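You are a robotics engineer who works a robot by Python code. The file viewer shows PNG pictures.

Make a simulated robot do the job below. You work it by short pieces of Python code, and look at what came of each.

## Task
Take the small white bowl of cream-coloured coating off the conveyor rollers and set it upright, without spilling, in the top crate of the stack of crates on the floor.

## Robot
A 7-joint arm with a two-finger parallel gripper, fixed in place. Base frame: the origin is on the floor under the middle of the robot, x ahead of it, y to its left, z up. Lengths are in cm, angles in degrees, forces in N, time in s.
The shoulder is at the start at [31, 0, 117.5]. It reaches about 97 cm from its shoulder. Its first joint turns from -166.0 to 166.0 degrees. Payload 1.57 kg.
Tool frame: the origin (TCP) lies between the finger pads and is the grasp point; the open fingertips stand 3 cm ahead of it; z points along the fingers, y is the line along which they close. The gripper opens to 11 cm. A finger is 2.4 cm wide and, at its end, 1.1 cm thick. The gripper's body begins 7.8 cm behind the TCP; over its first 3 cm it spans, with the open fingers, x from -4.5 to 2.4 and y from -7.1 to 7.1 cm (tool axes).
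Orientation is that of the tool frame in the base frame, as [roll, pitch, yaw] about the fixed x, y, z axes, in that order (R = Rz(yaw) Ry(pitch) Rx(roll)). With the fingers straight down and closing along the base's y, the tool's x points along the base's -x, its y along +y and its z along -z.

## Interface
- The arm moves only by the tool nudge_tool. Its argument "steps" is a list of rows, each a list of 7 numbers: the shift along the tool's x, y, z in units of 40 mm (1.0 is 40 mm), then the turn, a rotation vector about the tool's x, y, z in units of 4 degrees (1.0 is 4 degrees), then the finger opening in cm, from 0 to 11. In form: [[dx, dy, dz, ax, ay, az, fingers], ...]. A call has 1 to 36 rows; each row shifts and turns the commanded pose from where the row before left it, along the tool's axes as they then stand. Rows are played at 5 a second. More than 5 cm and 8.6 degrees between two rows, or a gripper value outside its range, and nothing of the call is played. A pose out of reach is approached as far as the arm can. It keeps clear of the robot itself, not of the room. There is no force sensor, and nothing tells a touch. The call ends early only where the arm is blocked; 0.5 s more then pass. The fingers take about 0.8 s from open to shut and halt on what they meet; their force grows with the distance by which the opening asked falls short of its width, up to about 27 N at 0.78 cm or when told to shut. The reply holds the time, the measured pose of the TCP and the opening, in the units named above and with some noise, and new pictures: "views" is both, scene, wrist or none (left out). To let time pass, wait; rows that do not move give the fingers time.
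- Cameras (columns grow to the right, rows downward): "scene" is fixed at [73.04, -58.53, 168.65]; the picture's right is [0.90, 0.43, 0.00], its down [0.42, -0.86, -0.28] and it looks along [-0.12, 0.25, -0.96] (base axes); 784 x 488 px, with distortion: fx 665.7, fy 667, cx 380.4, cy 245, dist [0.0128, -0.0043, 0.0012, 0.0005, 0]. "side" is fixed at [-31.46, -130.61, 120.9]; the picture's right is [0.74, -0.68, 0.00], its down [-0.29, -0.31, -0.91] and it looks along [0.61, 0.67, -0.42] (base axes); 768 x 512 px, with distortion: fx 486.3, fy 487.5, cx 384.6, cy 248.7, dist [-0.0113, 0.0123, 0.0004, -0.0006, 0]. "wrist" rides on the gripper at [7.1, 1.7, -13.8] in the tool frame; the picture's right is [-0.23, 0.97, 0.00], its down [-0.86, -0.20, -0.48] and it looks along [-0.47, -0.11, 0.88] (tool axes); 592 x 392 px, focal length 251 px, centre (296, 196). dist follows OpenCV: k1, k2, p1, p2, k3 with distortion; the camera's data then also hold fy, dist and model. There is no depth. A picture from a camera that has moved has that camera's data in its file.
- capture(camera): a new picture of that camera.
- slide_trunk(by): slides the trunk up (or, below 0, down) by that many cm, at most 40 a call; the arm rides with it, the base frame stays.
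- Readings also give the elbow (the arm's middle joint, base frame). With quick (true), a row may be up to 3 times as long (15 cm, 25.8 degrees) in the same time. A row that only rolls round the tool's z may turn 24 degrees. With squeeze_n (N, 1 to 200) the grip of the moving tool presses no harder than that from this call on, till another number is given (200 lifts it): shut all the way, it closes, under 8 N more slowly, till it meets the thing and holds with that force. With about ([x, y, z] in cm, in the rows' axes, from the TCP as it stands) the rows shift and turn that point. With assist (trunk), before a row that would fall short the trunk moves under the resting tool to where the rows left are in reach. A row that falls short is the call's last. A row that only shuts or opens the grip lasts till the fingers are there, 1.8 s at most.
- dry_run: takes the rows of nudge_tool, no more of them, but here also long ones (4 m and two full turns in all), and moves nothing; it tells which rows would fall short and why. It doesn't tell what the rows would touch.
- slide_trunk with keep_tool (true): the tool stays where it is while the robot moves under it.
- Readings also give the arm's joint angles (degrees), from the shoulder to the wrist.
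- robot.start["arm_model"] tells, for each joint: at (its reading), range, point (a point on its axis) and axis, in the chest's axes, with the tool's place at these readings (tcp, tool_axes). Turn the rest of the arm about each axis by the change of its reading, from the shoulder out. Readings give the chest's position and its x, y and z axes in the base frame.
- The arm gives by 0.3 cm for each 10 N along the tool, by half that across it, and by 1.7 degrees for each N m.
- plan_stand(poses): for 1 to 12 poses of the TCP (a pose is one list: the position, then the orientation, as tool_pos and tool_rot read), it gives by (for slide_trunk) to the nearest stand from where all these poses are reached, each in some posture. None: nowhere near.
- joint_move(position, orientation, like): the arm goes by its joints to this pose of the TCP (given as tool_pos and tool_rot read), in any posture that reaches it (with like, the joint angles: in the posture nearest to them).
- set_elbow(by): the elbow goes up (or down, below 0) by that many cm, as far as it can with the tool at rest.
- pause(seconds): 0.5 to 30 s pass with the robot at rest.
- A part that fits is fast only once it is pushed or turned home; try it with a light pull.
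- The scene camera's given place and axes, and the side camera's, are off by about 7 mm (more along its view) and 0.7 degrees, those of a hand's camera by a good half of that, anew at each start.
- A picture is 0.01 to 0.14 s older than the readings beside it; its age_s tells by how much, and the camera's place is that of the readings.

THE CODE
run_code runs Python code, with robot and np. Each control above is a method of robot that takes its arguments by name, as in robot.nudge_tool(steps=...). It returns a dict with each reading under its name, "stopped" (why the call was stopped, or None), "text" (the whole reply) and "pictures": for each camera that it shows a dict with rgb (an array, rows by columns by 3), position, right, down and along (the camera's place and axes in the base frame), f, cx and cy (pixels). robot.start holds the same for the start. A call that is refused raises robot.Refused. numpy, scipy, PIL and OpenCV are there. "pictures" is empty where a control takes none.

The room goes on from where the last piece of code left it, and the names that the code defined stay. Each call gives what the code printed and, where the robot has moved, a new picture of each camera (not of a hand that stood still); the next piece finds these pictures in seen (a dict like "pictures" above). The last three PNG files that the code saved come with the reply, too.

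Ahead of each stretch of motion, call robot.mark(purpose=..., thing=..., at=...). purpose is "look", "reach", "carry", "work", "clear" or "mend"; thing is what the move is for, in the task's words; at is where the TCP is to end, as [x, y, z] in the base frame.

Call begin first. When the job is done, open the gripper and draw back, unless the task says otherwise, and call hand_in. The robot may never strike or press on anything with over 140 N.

Request:
begin()

```text
The code runs in /workdir/runs/start0.
t: 0.0
tool_pos: [29.92, -40.25, 106.17]
tool_rot: [-180.0, 0.0, -179.9]
width: 11.03
joint angles: [34.4, 101.4, 75.8, 121.0, 72.9, 96.0, 22.3]
elbow: [59.54, -24.28, 125.89]
trunk travel left (down, up): [-35.0, 26.0]
chest position: [31.07, -0.02, 117.46]
chest axes: [[1.0, 0.0, -0.0004], [0.0, 1.0, 0.0006], [0.0004, -0.0006, 1.0]]
at 0 s; pictures: scene, wrist, side
```

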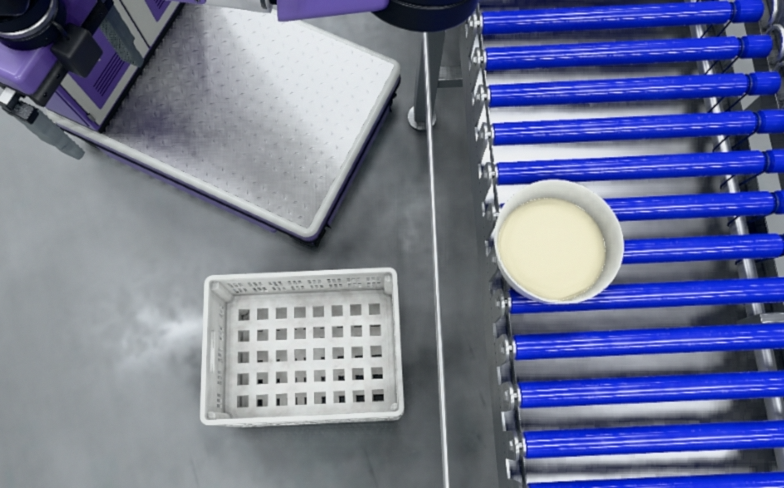

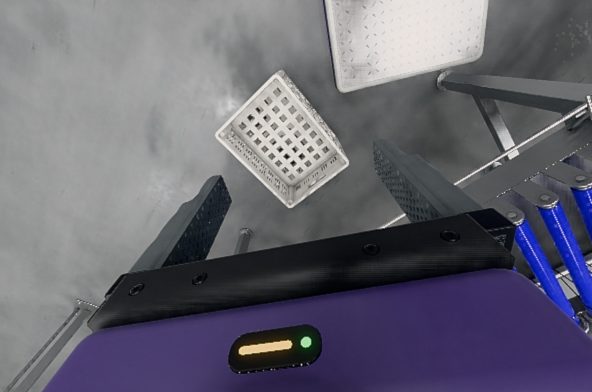

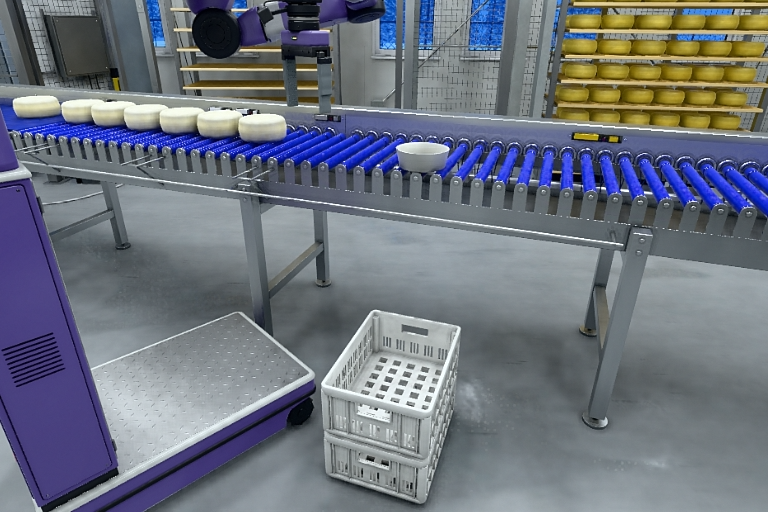

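```python
import numpy as np, cv2
from PIL import Image
S=robot.start
print(S.keys())
print(S['arm_model'])
for k,p in S['pictures'].items():
    print(k,{a:b for a,b in p.items() if a!='rgb'})
def crop(img,box,s,name):
    x0,y0,x1,y1=box
    Image.fromarray(img[y0:y1,x0:x1]).resize(((x1-x0)*s,(y1-y0)*s),Image.BICUBIC).save(name)
P0=S['pictures']
crop(P0['scene']['rgb'],(470,160,650,330),5,'a.png')
crop(P0['side']['rgb'],(370,120,480,200),8,'b.png')
crop(P0['side']['rgb'],(300,290,480,512),4,'c.png')
```

```text
dict_keys(['stopped', 'text', 't', 'tool_pos', 'tool_rot', 'width', 'joint angles', 'elbow', 'trunk travel left (down, up)', 'chest position', 'chest axes', 'pictures', 'arm_model'])
{'at': [34.39, 101.36, 75.8, 120.99, 72.89, 96.01, 22.3], 'range': [[-164.0, 164.0], [-84.0, 124.0], [-147.0, 147.0], [2.0, 147.0], [-164.0, 164.0], [-115.0, 115.0], [-172.0, 172.0]], 'point': [[-0.06, 0.08, 10.09], [-0.05, 0.07, 0.09], [9.21, -6.26, 2.35], [28.58, -23.99, 8.55], [20.11, -31.39, 10.8], [-1.07, -40.07, 13.21], [-1.06, -40.08, 6.21]], 'axis': [[0.0004, -0.0006, -1.0], [-0.5648, -0.8252, 0.0003], [0.809, -0.5536, 0.1977], [0.0195, -0.3109, -0.9502], [-0.9202, -0.3773, 0.1046], [0.3794, -0.9252, 0.001], [0.0005, -0.0008, -1.0]], 'slides': [False, False, False, False, False, False, False], 'tcp': [-1.06, -40.09, -11.09], 'tool_axes': [[-1.0, 0.0, -0.0005], [0.0, 1.0, -0.0008], [0.0005, -0.0008, -1.0]]}
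scene {'position': array([ 73.04, -58.53, 168.65]), 'right': array([0.9006, 0.4346, 0.    ]), 'down': array([ 0.4169, -0.8638, -0.283 ]), 'along': array([-0.123 ,  0.2549, -0.9591]), 'f': 665.7, 'cx': 380.4, 'cy': 245.0, 'fy': 667.0, 'dist': array([ 0.0128, -0.0043,  0.0012,  0.0005,  0.    ]), 'model': 'radial', 'age_s': 0.105}
wrist {'position': array([ 22.95, -38.49, 120.06]), 'right': array([0.227 , 0.9739, 0.0017]), 'down': array([ 0.8545, -0.2   ,  0.4794]), 'along': array([ 0.4673, -0.1073, -0.8776]), 'f': 250.6, 'cx': 296.0, 'cy': 196.0, 'age_s': 0.129}
side {'position': array([ -31.46, -130.61,  120.9 ]), 'right': array([ 0.7359, -0.6771,  0.    ]), 'down': array([-0.2872, -0.3122, -0.9056]), 'along': array([ 0.6131,  0.6664, -0.4242]), 'f': 486.3, 'cx': 384.6, 'cy': 248.7, 'fy': 487.5, 'dist': array([-0.0113,  0.0123,  0.0004, -0.0006,  0.    ]), 'model': 'radial', 'age_s': 0.111}
at 0 s; pictures: a.png, b.png, c.png
```

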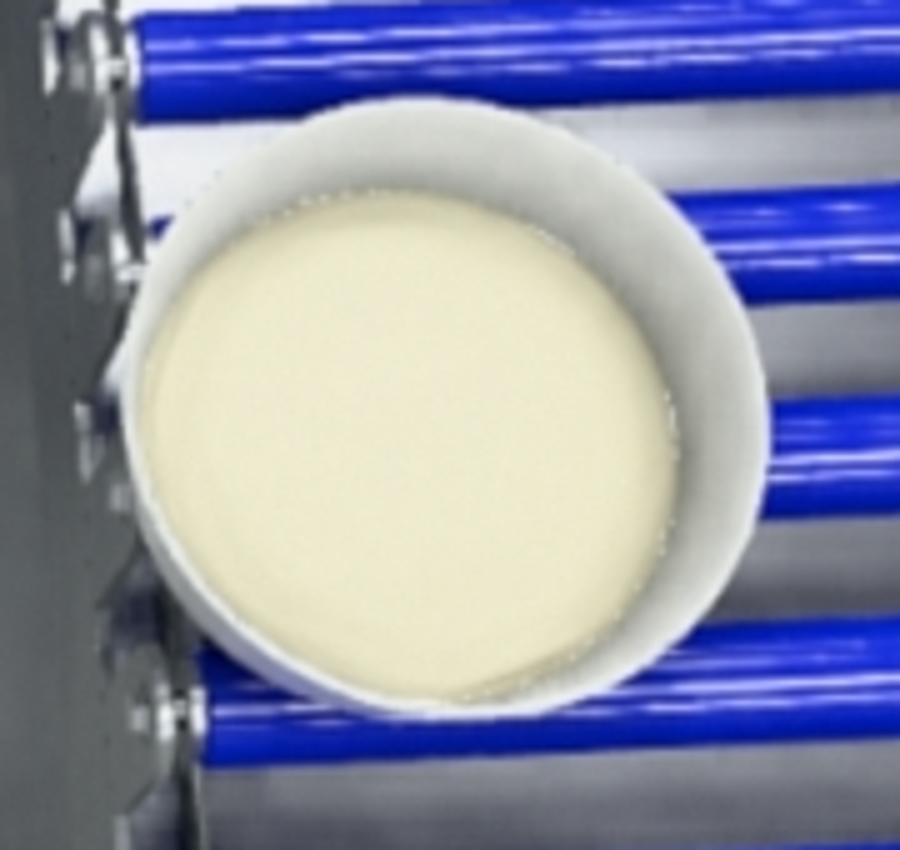

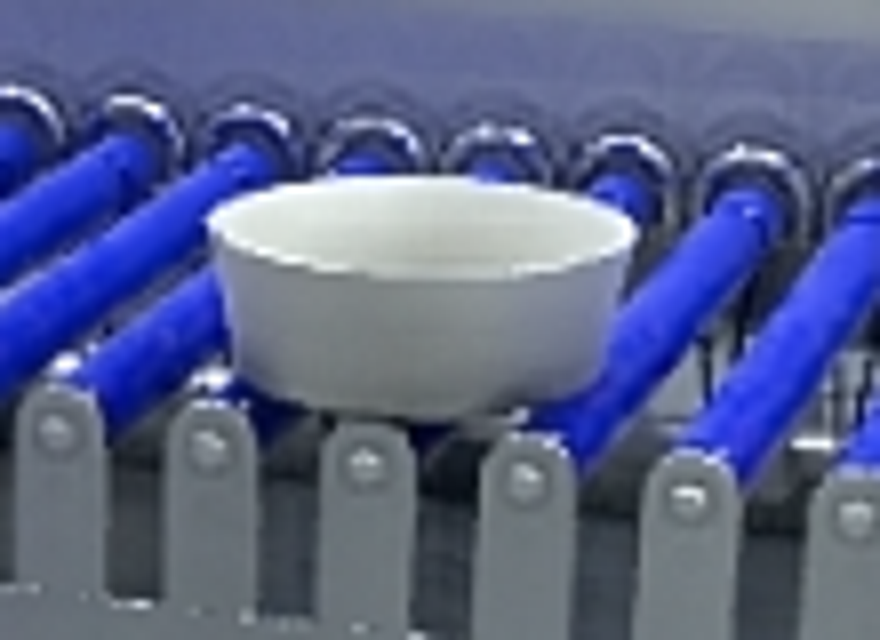

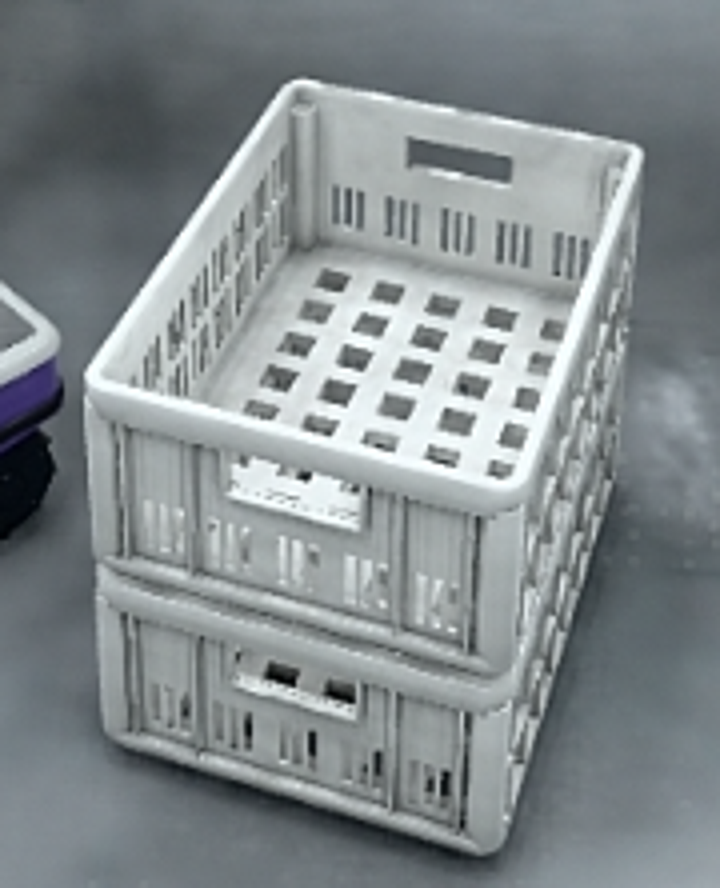

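```python
from scipy.optimize import least_squares
from scipy.spatial.transform import Rotation as Rot
def Kd(c):
    K=np.array([[c['f'],0,c['cx']],[0,c.get('fy',c['f']),c['cy']],[0,0,1.]])
    return K,np.array(c.get('dist',np.zeros(5)),float)
def Rc(c):
    M=np.array([c['right'],c['down'],c['along']],float)
    u,s,vt=np.linalg.svd(M); return u@vt
def proj(c,X):
    X=np.atleast_2d(np.array(X,float)); K,d=Kd(c)
    Y=(X-np.array(c['position']))@Rc(c).T
    return cv2.projectPoints(Y,np.zeros(3),np.zeros(3),K,d)[0][:,0]
def ray(c,uv):
    K,d=Kd(c); n=cv2.undistortPoints(np.array(uv,float).reshape(-1,1,2),K,d)[:,0]
    v=np.c_[n,np.ones(len(n))]@Rc(c); return v/np.linalg.norm(v,axis=1)[:,None]
def onz(c,uv,z):
    v=ray(c,uv); p=np.array(c['position']); return p+v*((z-p[2])/v[:,2])[:,None]
def tri(*obs):
    A=np.zeros((3,3));b=np.zeros(3)
    for c,uv in obs:
        v=ray(c,uv)[0];M=np.eye(3)-np.outer(v,v);A+=M;b+=M@np.array(c['position'])
    X=np.linalg.solve(A,b); return X,[np.round(proj(c,X)[0]-uv,1) for c,uv in obs]
sc,sd,w0=P0['scene'],P0['side'],P0['wrist']
def cp(pts,o,s): return (np.array(pts,float)+.5)/s-.5+np.array(o)
rim_sc=cp([(430,96),(300,122),(200,195),(140,295),(123,390),(140,490),(200,590),(300,675),(400,712),(480,719),(600,690),(700,620),(755,520),(771,430),(750,310),(680,200),(560,122)],(470,160),5)
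rim_sd=cp([(207,222),(240,197),(320,179),(420,175),(520,183),(600,204),(637,234),(600,260),(520,276),(420,279),(320,270),(240,249)],(370,120),8)
def rimres(p,obs):
    r=[]
    for c,pts in obs:
        X=onz(c,pts,p[2]); 
        a=np.linspace(0,2*np.pi,1440)
        uv=proj(c,np.c_[p[0]+p[3]*np.cos(a),p[1]+p[3]*np.sin(a),np.full(len(a),p[2])])
        cont=uv.astype(np.float32).reshape(-1,1,2)
        r+= [cv2.pointPolygonTest(cont,(float(q[0]),float(q[1])),True) for q in pts]
    return np.array(r)
f=least_squares(rimres,[80,-28,85,8],args=([(sc,rim_sc),(sd,rim_sd)],),diff_step=1e-3)
print(f.x,np.round(f.fun,1))
crop(sc['rgb'],(190,255,415,440),4,'a.png')
crop(w0['rgb'],(205,60,360,220),6,'b.png')
crop(sd['rgb'],(180,0,400,140),4,'c.png')
```

```text
[ 83.18341226 -24.96347627  83.93634587   8.60514021] [ 0.1  0.5  1.1  0.8  0.1 -0.4 -0.1 -0.7 -0.6 -0.5  0.2  0.1  0.8  0.5
 -0.2 -0.8 -0.3 -2.3 -0.9 -0.5 -0.2  0.1  0.9  1.8  0.5 -0.  -0.2 -0.3
 -0.7]
at 0 s; pictures: a.png, b.png, c.png
```

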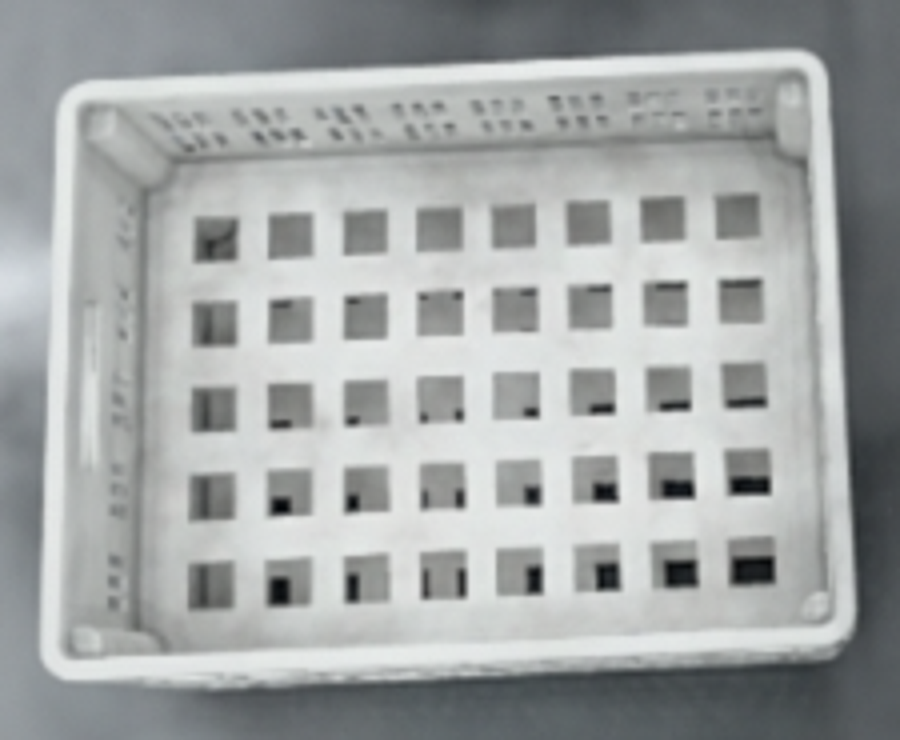

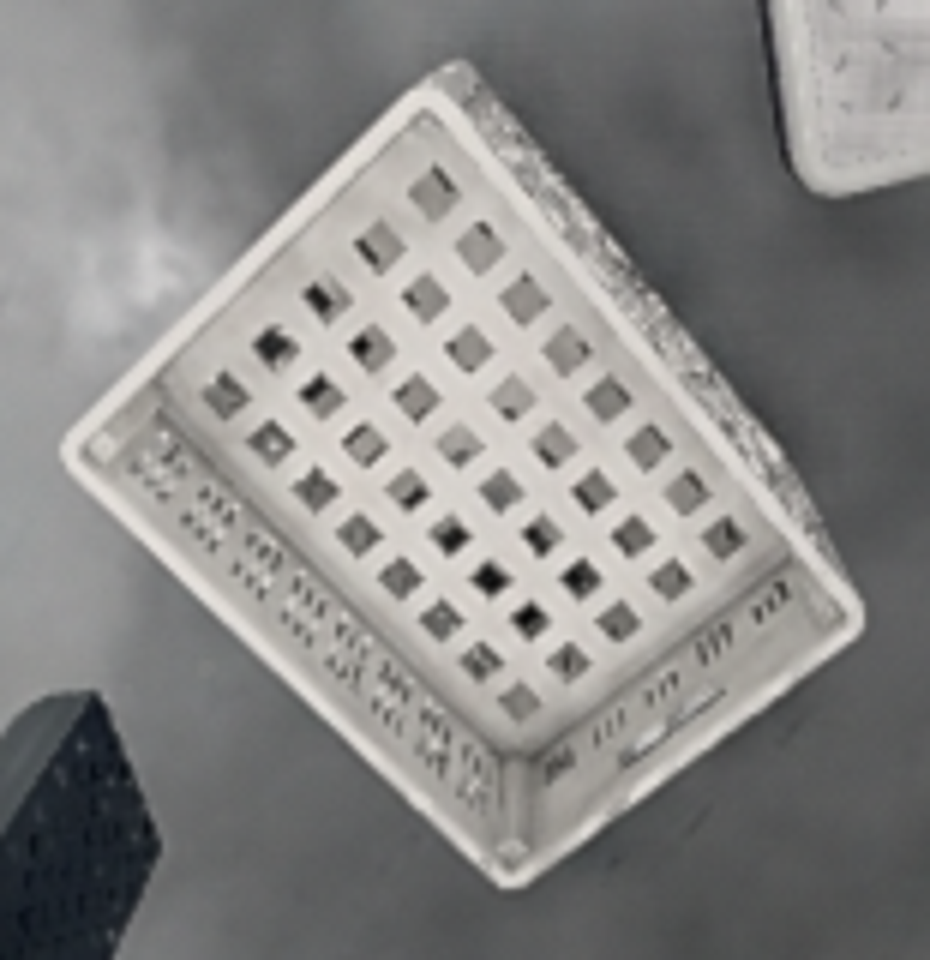

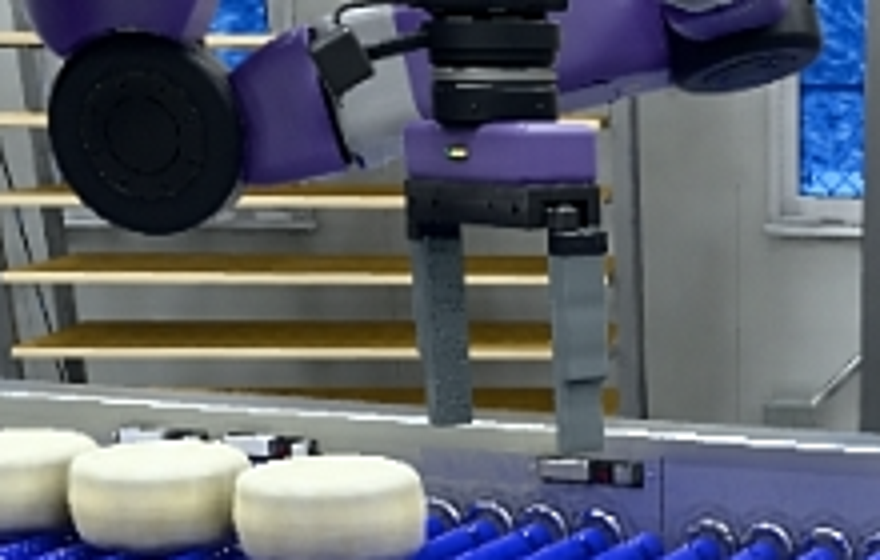

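```python
A=lambda p:cp([p],(190,255),4)[0]; B=lambda p:cp([p],(300,290),4)[0]; C=lambda p:cp([p],(205,60),6)[0]
pts={
'TL':dict(sc=A((58,84)),sd=B((80,385)),w0=C((430,72))),
'TR':dict(sc=A((826,46)),sd=B((292,75)),w0=C((872,622))),
'BR':dict(sc=A((858,638)),sd=B((648,147)),w0=C((512,897))),
'BL':dict(sc=A((38,682)),sd=B((528,505)),w0=C((50,452))),
'h00':dict(sc=A((216,239)),w0=C((432,191))),
'h04':dict(sc=A((211,585)),w0=C((224,396))),
'h70':dict(sc=A((738,216)),w0=C((724,538)),sd=B((332,280))),
'h74':dict(sc=A((752,562)),w0=C((520,702))),
'h73':dict(sc=A((748,472)),w0=C((568,662)),sd=B((500,318))),
'h72':dict(sc=A((745,385)),w0=C((618,622)),sd=B((443,305))),
'h40':dict(sc=A((514,226)),w0=C((606,397)),sd=B((279,377))),
'h42':dict(sc=A((517,396)),w0=C((501,490)),sd=B((397,405))),
'h52':dict(sc=A((592,393)),w0=C((541,536)),sd=B((413,371))),
'h43':dict(sc=A((519,481)),w0=C((450,536)),sd=B((457,420))),
}
cams=dict(sc=sc,sd=sd,w0=w0)
for k,o in pts.items():
    X,e=tri(*[(cams[c],uv) for c,uv in o.items()]); print(k,X.round(1),e)
D=lambda p:cp([p],(180,0),4)[0]
print(proj(sd,[[29.92,-40.25+6,103.17],[29.92,-40.25-6,103.17]]),D((450,422)),D((582,450)))
print(proj(sc,[[29.92,-40.25+6,103.17],[29.92,-40.25-6,103.17]]))
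print(proj(w0,[[29.92+i,-40.25+j,103.17] for j in (5.5,-5.5) for i in (-1.2,1.2)]))
crop(sc['rgb'],(0,0,180,180),5,'a.png')
crop(w0['rgb'],(150,120,450,280),3,'b.png')
```

```text
TL [ 24.9 -44.6  33.2] [array([-2. , -0.5]), array([2. , 0.3]), array([ 1.4, -0.4])]
TR [ 60.3 -25.8  33.6] [array([-2.8,  1.1]), array([1.7, 0.2]), array([ 2.4, -0.3])]
BR [ 74.6 -52.2  33.1] [array([-2.6,  1.2]), array([ 1.4, -0.3]), array([ 1.8, -0.3])]
BL [ 39.1 -71.5  32.6] [array([-2.3,  0.8]), array([ 1.1, -0.3]), array([ 1.5, -0.2])]
h00 [ 32.1 -47.4  16.9] [array([-2.2,  1.7]), array([1.6, 0.4])]
h04 [ 41.3 -64.5  17.2] [array([-2.5,  1.6]), array([1.6, 0.4])]
h70 [ 58.4 -33.   17.5] [array([-2.7,  0.2]), array([ 2. , -0.4]), array([2.2, 0.1])]
h74 [ 67.9 -50.4  16.9] [array([-2. ,  1.9]), array([1.3, 0.2])]
h73 [ 65.3 -45.9  17.4] [array([-2.9,  0.4]), array([ 1.9, -0.2]), array([1.9, 0. ])]
h72 [ 63.  -41.6  17.4] [array([-2.9,  0.4]), array([ 2. , -0.2]), array([2.1, 0.1])]
h40 [ 47.1 -39.1  17.5] [array([-2.9,  0.1]), array([ 1.9, -0.1]), array([2. , 0.3])]
h42 [ 51.7 -47.6  17.5] [array([-2.8, -0. ]), array([1.7, 0. ]), array([1.9, 0.2])]
h52 [ 55.4 -45.7  17.4] [array([-2.7,  0.1]), array([ 1.7, -0.2]), array([2. , 0.1])]
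h43 [ 54.  -51.9  17.5] [array([-2.8,  0.4]), array([ 1.8, -0.2]), array([ 1.9, -0. ])]
[[295.41958151 107.79022218]
 [327.31547242 114.63780085]] [292.125 105.125] [325.125 112.125]
[[126.66198426  61.59586689]
 [ 66.81320551 150.89337965]]
[[368.07046909 138.68245107]
 [371.12399573 170.38483424]
 [216.69932712 172.5116771 ]
 [228.30857458 200.33300469]]
at 0 s; pictures: a.png, b.png
```

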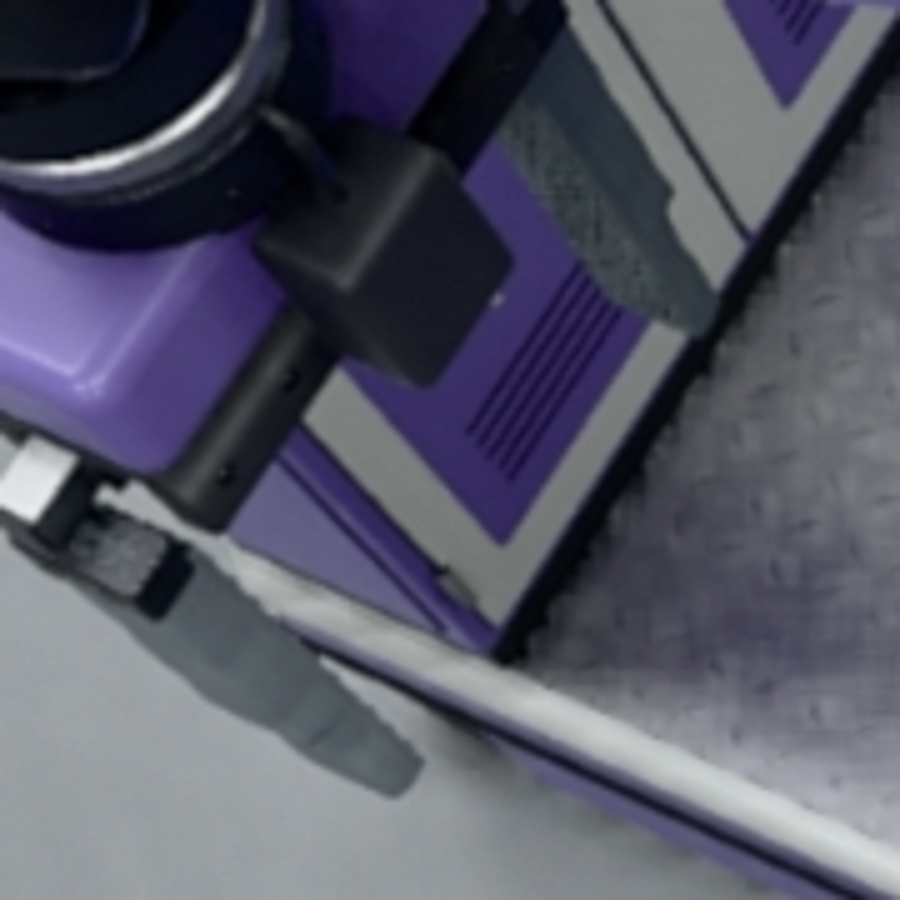

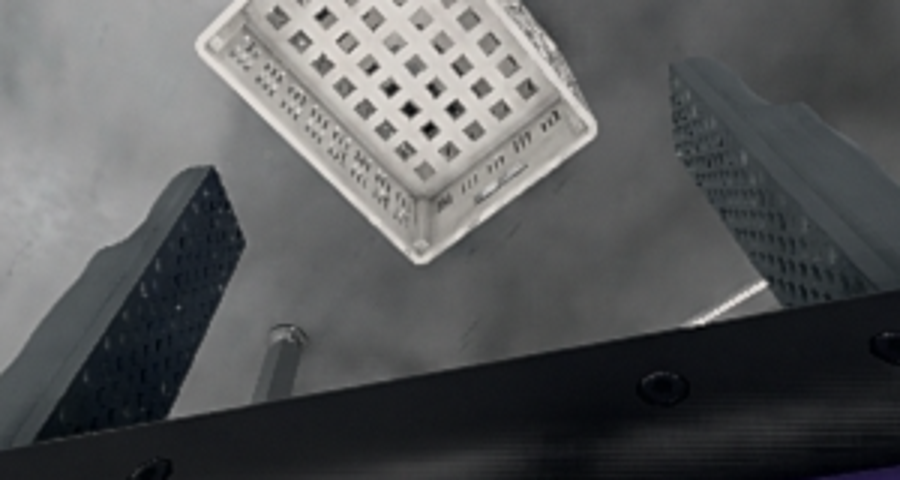

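```python
def adj(c,p):
    c=dict(c); R=Rot.from_rotvec(np.radians(p[3:6])).as_matrix()
    c['position']=np.array(c['position'])+p[:3]
    for k in ('right','down','along'): c[k]=R@np.array(c[k])
    return c
def toolR(rot): return Rot.from_euler('xyz',rot,degrees=True).as_matrix()
T0=np.array(S['tool_pos']);R0=toolR(S['tool_rot'])
def drawpts(c,Xs,box,s,name,lines=()):
    x0,y0,x1,y1=box
    im=np.array(Image.fromarray(c['rgb'][y0:y1,x0:x1]).resize(((x1-x0)*s,(y1-y0)*s),Image.BICUBIC)).copy()
    tf=lambda X:((proj(c,X)-[x0,y0]+.5)*s-.5)
    if len(Xs):
        for q in tf(Xs): cv2.circle(im,(int(round(q[0])),int(round(q[1]))),2,(255,0,0),-1)
    for L in lines: cv2.polylines(im,[np.round(tf(L)).astype(np.int32)],False,(255,0,0),1)
    Image.fromarray(im).save(name)
def fingerlines(T,R,w):
    L=[]
    for s in (1,-1):
        L.append(np.array([[-1.2,s*w/2,-5],[-1.2,s*w/2,3],[1.2,s*w/2,3],[1.2,s*w/2,-5]])@R.T+T)
        L.append(np.array([[-1.2,s*w/2,3],[-1.2,s*(w/2+1.1),3],[1.2,s*(w/2+1.1),3],[1.2,s*w/2,3]])@R.T+T)
    return L
drawpts(sc,[w0['position']],(0,0,180,180),5,'a.png',fingerlines(T0,R0,11.03))
drawpts(sd,[w0['position']],(250,0,350,130),7,'b.png',fingerlines(T0,R0,11.03))
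drawpts(w0,[],(150,120,450,280),3,'c.png',fingerlines(T0,R0,11.03))
print(proj(sc,w0['position']))
```

```text
[[-39.93301162 -37.42337247]]
at 0 s; pictures: a.png, b.png, c.png
```

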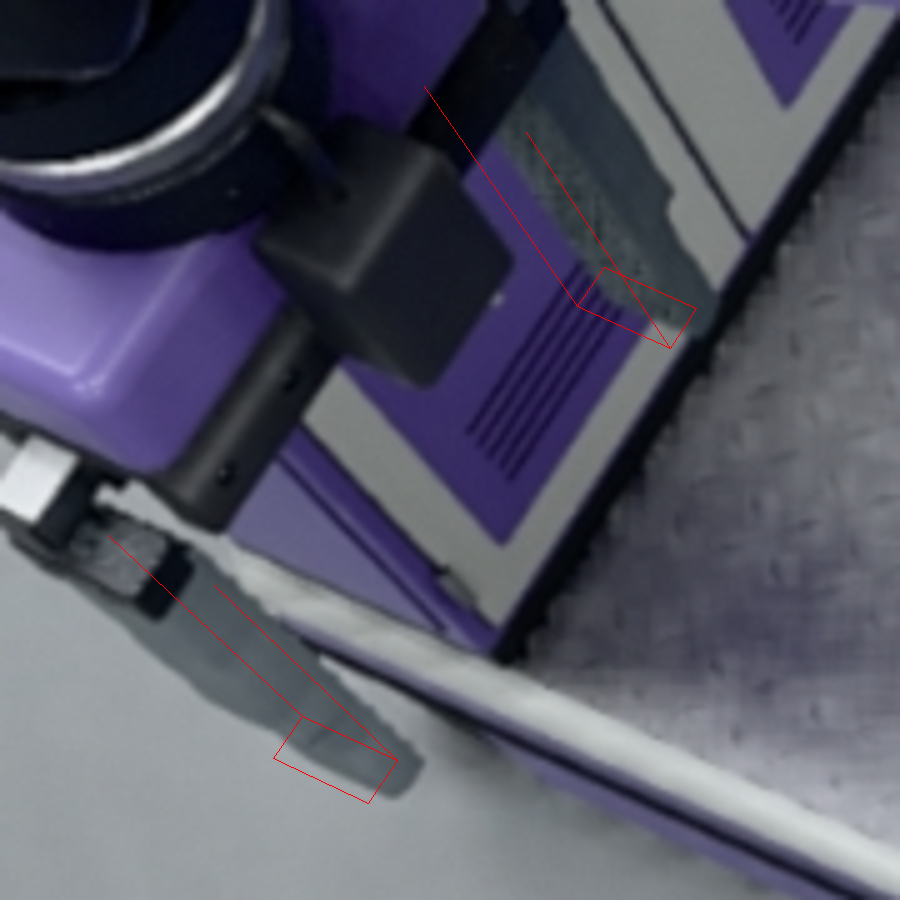

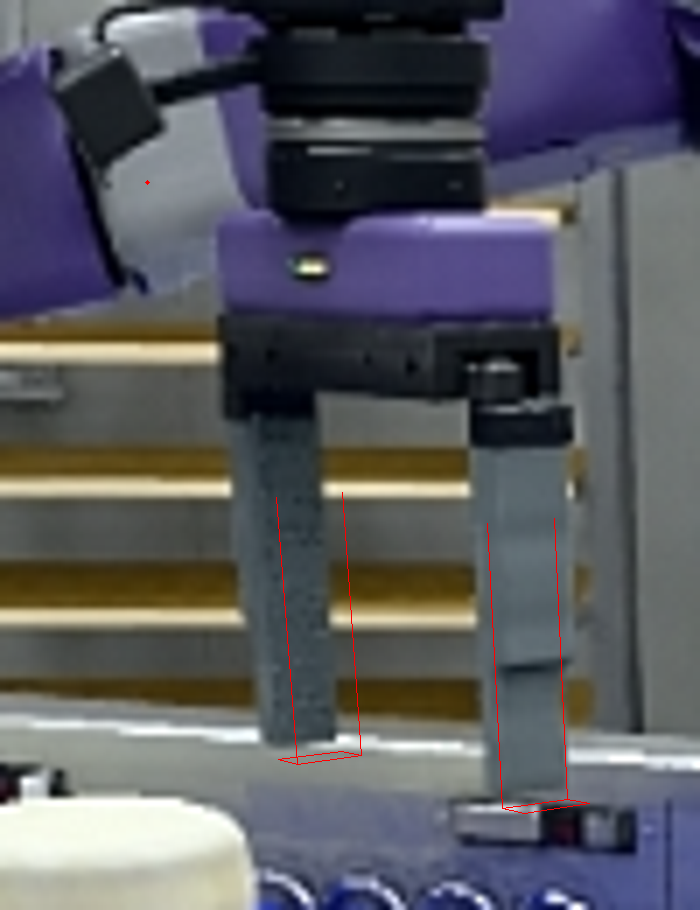

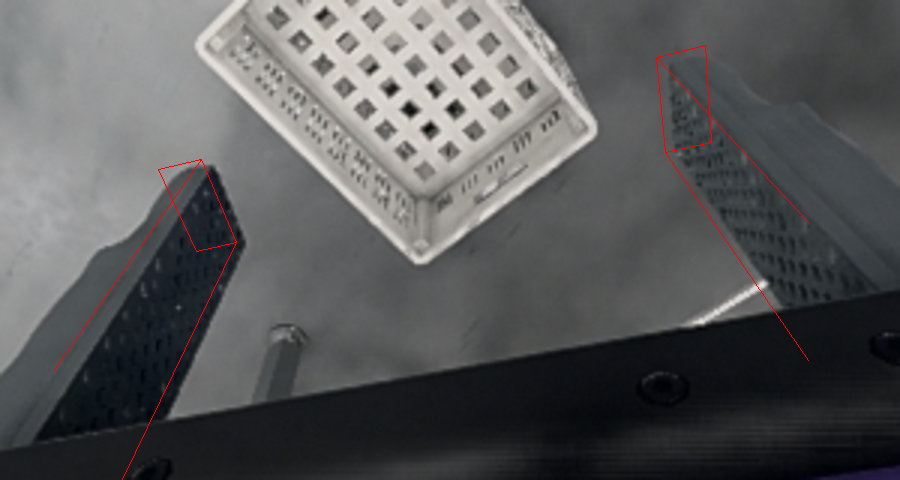

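```python
def tipmid(T,R,w,s): return T+R@np.array([0,s*w/2,3])
known=[('sc',tipmid(T0,R0,11.03,1),np.array([6.5,-1.0])),('sc',tipmid(T0,R0,11.03,-1),np.array([5.5,-0.3])),
       ('sd',tipmid(T0,R0,11.03,1),np.array([-3.3,-2.4])),('sd',tipmid(T0,R0,11.03,-1),np.array([-2.5,-2.4])),
       ('w0',tipmid(T0,R0,11.03,1),np.array([3.6,0.9])),('w0',tipmid(T0,R0,11.03,-1),np.array([3.5,1.1]))]
known=[(c,X,proj(cams[c],X)[0]+d) for c,X,d in known]
names=list(pts)
def circ(p,n=720):
    a=np.linspace(0,2*np.pi,n); return np.c_[p[0]+p[3]*np.cos(a),p[1]+p[3]*np.sin(a),np.full(n,p[2])]
def cres(c,p,q):
    uv=proj(c,circ(p,361)); ctr=uv[:-1].mean(0); out=[]
    a=uv[:-1];d=uv[1:]-a
    for x in q:
        t=np.clip(((x-a)*d).sum(1)/(d*d).sum(1),0,1);n=a+t[:,None]*d;e=np.linalg.norm(x-n,axis=1);i=e.argmin()
        out.append(e[i]*np.sign((x-n[i])@(n[i]-ctr)))
    return np.array(out)
# subpixel rim in the scene picture is taken from the picked points
floorpts_sd=[B((495,858)),B((103,740))]
def res(x):
    cc={k:adj(cams[k],x[6*i:6*i+6]) for i,k in enumerate(('sc','sd','w0'))}
    r=[x[0:3]/.5,x[3:6]/.45,x[6:9]/.5,x[9:12]/.45,x[12:15]/.28,x[15:18]/.28]
    Xs=x[22:].reshape(-1,3)
    for k,X in zip(names,Xs):
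        for c,uv in pts[k].items(): r.append((proj(cc[c],X)[0]-uv)/(0.8 if k[0]!='h' else .35))
    for c,X,uv in known: r.append((proj(cc[c],X)[0]-uv)/(1. if c!='sd' else .6))
    r.append((Xs[:4,2]-Xs[:4,2].mean())/.15); r.append((Xs[4:,2]-Xs[4:,2].mean())/.05)
    r.append(cres(cc['sc'],x[18:22],rim_sc)/.6); r.append(cres(cc['sd'],x[18:22],rim_sd)/.5)
    return np.concatenate(r)
x0=np.r_[np.zeros(18),f.x,np.concatenate([tri(*[(cams[c],uv) for c,uv in pts[k].items()])[0] for k in names])]
g=least_squares(res,x0)
print(g.cost,g.x[:18].reshape(3,6).round(2),g.x[18:22]);print(dict(zip(names,g.x[22:].reshape(-1,3).round(1).tolist())))
cov=np.linalg.inv(g.jac.T@g.jac);print(np.sqrt(np.diag(cov))[18:40].round(2))
cc={k:adj(cams[k],g.x[6*i:6*i+6]) for i,k in enumerate(('sc','sd','w0'))}
rim=g.x[18:22]
print(cres(cc['sc'],rim,rim_sc).round(1),cres(cc['sd'],rim,rim_sd).round(1))
liq_sc=cp([(380,190),(300,203),(460,200),(545,234),(620,300),(668,395),(676,450),(660,540),(600,640),(520,683),(220,245),(160,330)],(470,160),5)
h=least_squares(lambda p:cres(cc['sc'],[rim[0],rim[1],p[0],p[1]],liq_sc),[80,7.5]);print('liq',h.x,h.fun.round(1))
bot_sd=cp([(240,380),(290,403),(350,414),(420,419),(480,414),(560,397),(603,378)],(370,120),8)
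b=least_squares(lambda p:cres(cc['sd'],[rim[0],rim[1],p[0],p[1]],bot_sd),[77,7.3]);print('bot',b.x,b.fun.round(1))
L=[circ(rim),circ([rim[0],rim[1],*h.x]),circ([rim[0],rim[1],*b.x])]
drawpts(cc['sc'],[],(470,160,650,330),5,'a.png',L);drawpts(cc['sd'],[],(370,120,480,200),8,'b.png',L)
print(onz(cc['sd'],floorpts_sd,0))
```

```text
16.263286028596987 [[-0.24  0.19  0.1  -0.56  0.22 -0.09]
 [ 0.09  0.19 -0.09 -0.37 -0.13 -0.26]
 [-0.14 -0.23  0.   -0.01 -0.02  0.09]] [ 82.69177154 -25.64488272  83.62910684   8.58175683]
{'TL': [24.7, -45.5, 33.3], 'TR': [60.1, -26.6, 33.3], 'BR': [74.3, -53.0, 33.3], 'BL': [38.8, -72.3, 33.2], 'h00': [31.7, -48.2, 17.6], 'h04': [40.9, -65.2, 17.6], 'h70': [58.2, -34.0, 17.6], 'h74': [67.3, -51.1, 17.6], 'h73': [65.0, -46.8, 17.6], 'h72': [62.7, -42.5, 17.6], 'h40': [46.9, -40.1, 17.6], 'h42': [51.4, -48.6, 17.6], 'h52': [55.2, -46.6, 17.6], 'h43': [53.7, -52.8, 17.6]}
[0.26 0.23 0.22 0.05 0.24 0.25 0.4  0.3  0.31 0.41 0.34 0.27 0.41 0.27
 0.25 0.4  0.27 0.27 0.48 0.29 0.27 0.48]
[ 0.2 -0.1 -0.7 -0.5  0.   0.3 -0.   0.4  0.4  0.3 -0.3 -0.1 -0.8 -0.5
  0.2  0.9  0.4] [ 0.  -0.1  0.1  0.1  0.1 -0.2 -0.1 -0.1  0.1  0.1 -0.  -0.1]
liq [79.49847362  7.39000166] [ 0.1  0.6 -0.3  0.1  0.2 -0.1 -0.4 -1.2 -0.1 -0.9  1.4  0.8]
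bot [77.93382362  7.60140657] [ 0.1  0.3  0.2  0.2 -0.2 -0.7  0. ]
[[ 3.90593537e+01 -7.14282660e+01 -1.42108547e-14]
 [ 2.49220777e+01 -4.53567080e+01  0.00000000e+00]]
at 0 s; pictures: a.png, b.png
```

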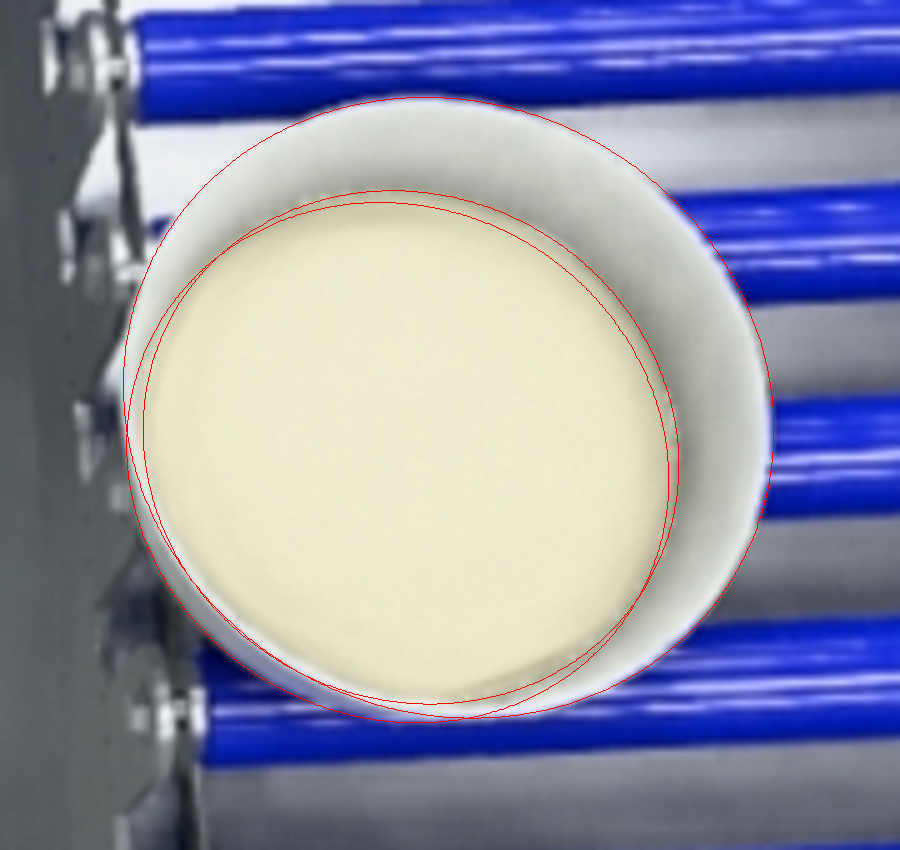

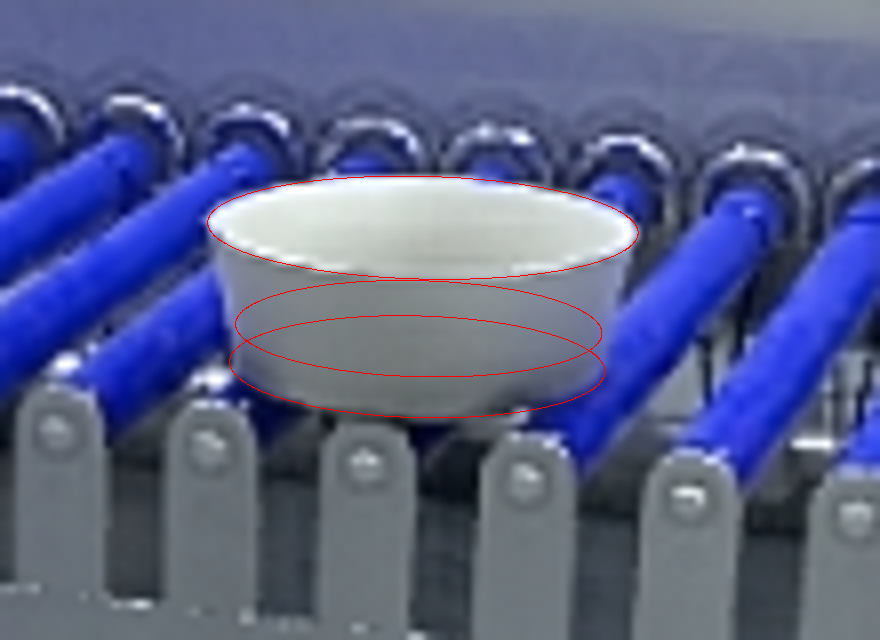

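```python
def line_tri(c1,p1,c2,p2):
    n2=np.cross(*ray(c2,p2)); v=ray(c1,p1); o=np.array(c1['position'])
    return o+v*(((np.array(c2['position'])-o)@n2)/(v@n2))[:,None]
crop(sd['rgb'],(200,100,660,280),2,'a.png')
crop(sc['rgb'],(380,0,620,488),2,'b.png')
print('cord',line_tri(cc['sc'],[(426,40),(434,230),(446,480)],cc['sd'],[(300,203),(600,242)]).round(1))
Xs=g.x[22:].reshape(-1,3); cr=Xs[:4].mean(0); u=(Xs[1]-Xs[0]+Xs[2]-Xs[3]);u[2]=0;u/=np.linalg.norm(u); v=np.array([-u[1],u[0],0]); Z=np.array([0,0,1.])
print(cr,u,np.degrees(np.arctan2(u[1],u[0])))
tilt=np.radians(10)
zt=u*np.sin(tilt)-Z*np.cos(tilt); yt=u*np.cos(tilt)+Z*np.sin(tilt); Rg=np.c_[np.cross(yt,zt),yt,zt]
eul=lambda R:Rot.from_matrix(R).as_euler('xyz',degrees=True)
G=np.r_[rim[:2],rim[2]]-u*(rim[3]-0.22)+zt*0.3
print(G,eul(Rg))
def rows_from(T,R,poses):
    rows=[]
    for Tn,Rn,w in poses:
        d=R.T@(np.array(Tn)-T); a=Rot.from_matrix(R.T@Rn).as_rotvec(degrees=True)
        rows.append([*(d/4),*(a/4),w]); T,R=np.array(Tn),Rn
    return [[float(x) for x in r] for r in rows]
Pl=np.r_[cr[:2],23.]+u*(3-8.36)
print(Pl)
r=robot.dry_run(steps=rows_from(T0,R0,[(G-8*zt,Rg,4),(G,Rg,4),(G+5*Z,Rg,0),(np.r_[Pl[:2],85],Rg,0),(np.r_[Pl[:2],58],Rg,0)]))
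print(r['text']);print(r.keys())
print(robot.plan_stand(poses=[[*Pl,*eul(Rg)]])['text'])
print(robot.plan_stand(poses=[[*Pl,*eul(Rg)],[*G,*eul(Rg)]])['text'])
```

```text
cord [[ 50.1   5.8  65. ]
 [ 66.  -25.9  65.4]
 [ 83.3 -59.9  65.8]]
[ 49.46423759 -49.346152    33.2680208 ] [0.87974178 0.47545179 0.        ] 28.388769994193964
[ 75.38141438 -29.59572655  83.33366452] [170.           0.         118.38876999]
[ 44.74882166 -51.89457358  23.        ]
every row is in reach
dict_keys(['stopped', 'text', 'every row is in reach', 'pictures'])
by: -30.0
by: -30.0
at 0 s; pictures: scene, wrist, side, a.png, b.png
```

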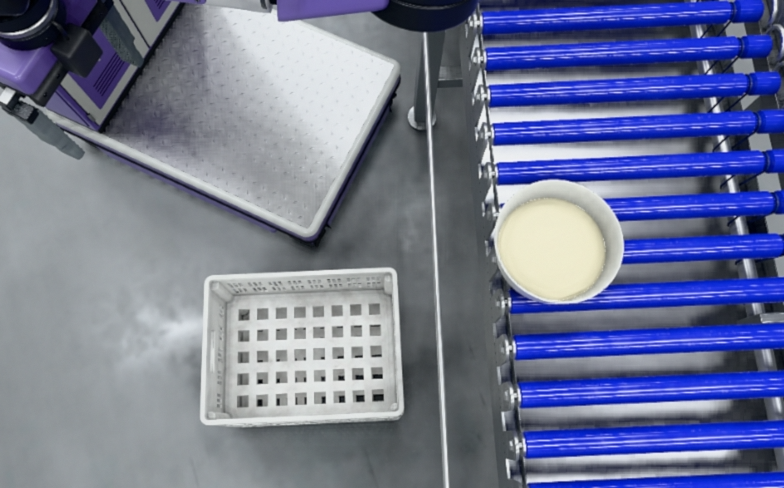

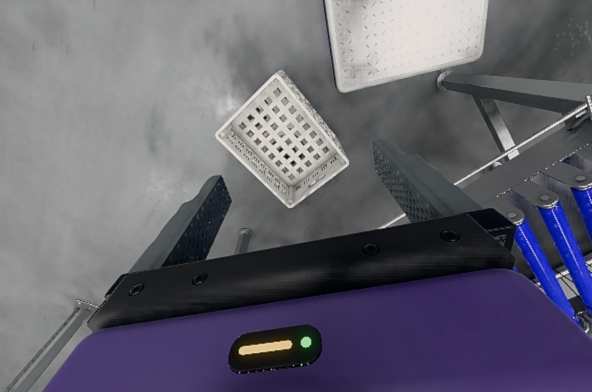

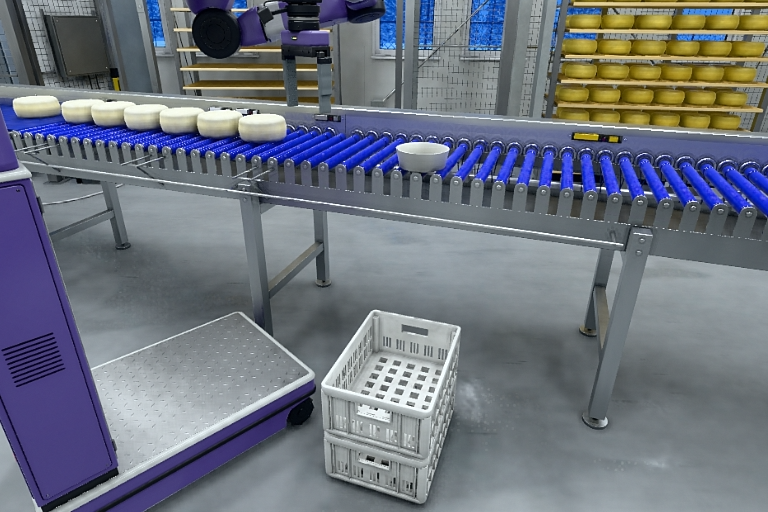

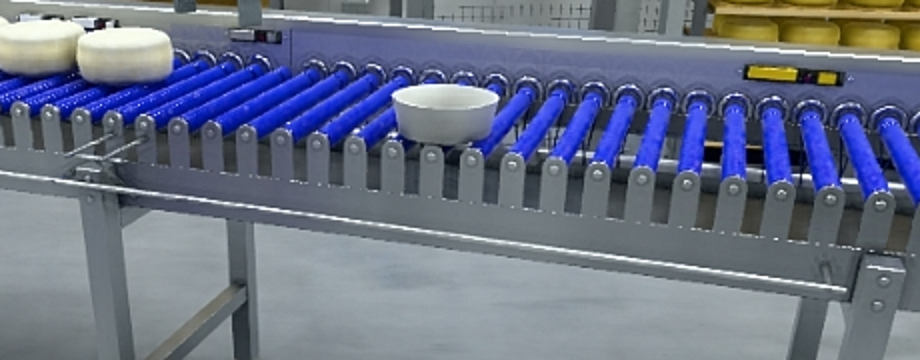

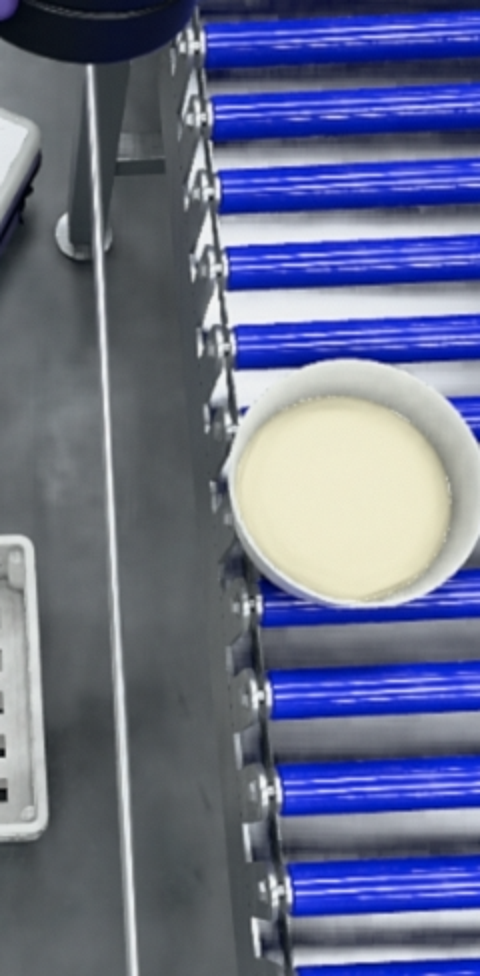

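```python
def ease(n):
    t=np.arange(1,n+1)/n; return t-np.sin(2*np.pi*t)/(2*np.pi)*0.85
def mj(n):
    t=np.arange(1,n+1)/n; return 10*t**3-15*t**4+6*t**5
def bez(P,s):
    P=np.array(P,float); t=np.linspace(0,1,600)[:,None]; Q=[np.tile(p,(600,1)) for p in P]
    while len(Q)>1: Q=[a*(1-t)+b*t for a,b in zip(Q[:-1],Q[1:])]
    Q=Q[0]; d=np.r_[0,np.cumsum(np.linalg.norm(np.diff(Q,axis=0),axis=1))]
    return np.c_[[np.interp(s*d[-1],d,Q[:,i]) for i in range(3)]].T
def slerp(Ra,Rb,s): return Ra@Rot.from_rotvec(Rot.from_matrix(Ra.T@Rb).as_rotvec()*s).as_matrix()
Pre=G-6.5*zt
s=ease(22); path=bez([T0,T0+np.array([18,4,0]),Pre-12*zt,Pre],s)
poses=[(p,slerp(R0,Rg,min(1,k/0.92)),11-7*min(1,k/0.8)) for p,k in zip(path,s)]
rows=rows_from(T0,R0,poses); a=np.array(rows)
print(np.linalg.norm(a[:,:3],axis=1).max()*4,np.linalg.norm(a[:,3:6],axis=1).max()*4)
d=robot.dry_run(steps=rows)['text'];print(d)
assert 'every row is in reach' in d
robot.mark(purpose='reach',thing='small white bowl of coating',at=[float(x) for x in Pre])
r1=robot.nudge_tool(steps=rows,views='both');print(r1['text']);print(Pre)
```

```text
4.281873441864587 5.671462006454692
every row is in reach
t: 5.3
tool_pos: [74.62, -30.18, 89.92]
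tool_rot: [170.2, 0.0, 118.6]
width: 4.01
joint angles: [-8.1, 91.7, 97.1, 102.1, 98.1, 88.1, 146.9]
elbow: [69.37, 1.63, 118.11]
joints allow a turn about the tool's z of: [20.0, -320.0]
trunk travel left (down, up): [-35.0, 26.0]
chest position: [31.1, 0.03, 117.5]
chest axes: [[1.0, 0.0, -0.0007], [0.0, 1.0, 0.0001], [0.0007, -0.0001, 1.0]]
[ 74.38843826 -30.13237524  89.73491491]
at 5 s; pictures: scene, wrist, side
```

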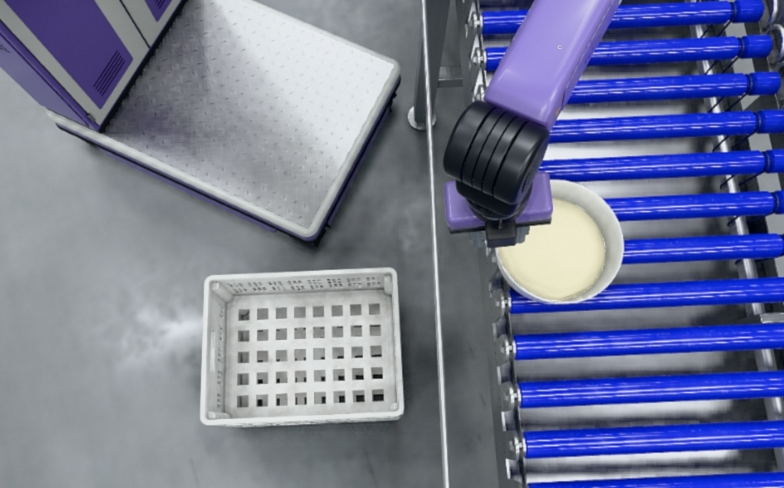

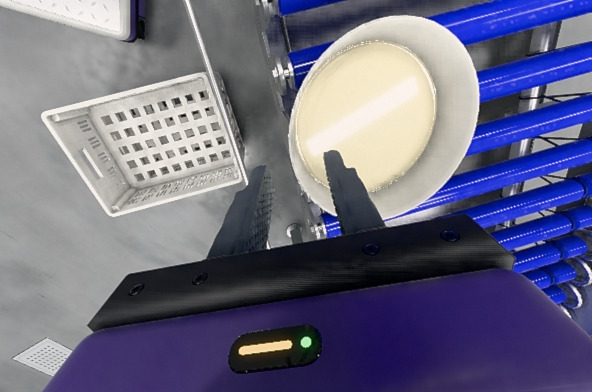

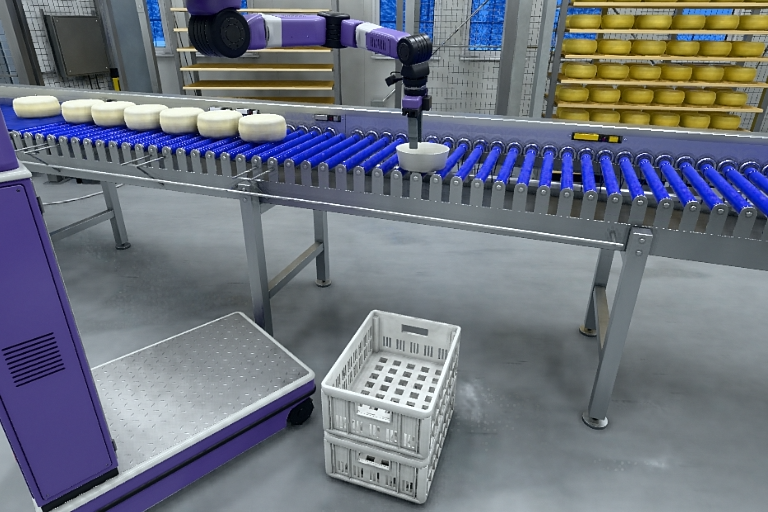

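```python
w1=r1['pictures']['wrist']; T1=np.array(r1['tool_pos']);R1=toolR(r1['tool_rot'])
def adjw(c,R,p):  # p in the tool frame
    return adj(c,np.r_[R@p[:3],R@p[3:]])
pw=np.r_[R0.T@g.x[12:15],R0.T@g.x[15:18]]
w1c=adjw(w1,R1,pw)
drawpts(w1c,[],(230,0,500,240),4,'a.png',L[:2]+fingerlines(T1,R1,4.01))
crop(w1['rgb'],(230,0,500,240),4,'b.png')
s1=dict(cc['sd']);s1['rgb']=seen['side']['rgb']
drawpts(s1,[],(370,80,480,200),8,'c.png',L[:1]+fingerlines(T1,R1,4.01))
```

```text
at 5 s; pictures: a.png, b.png, c.png
```

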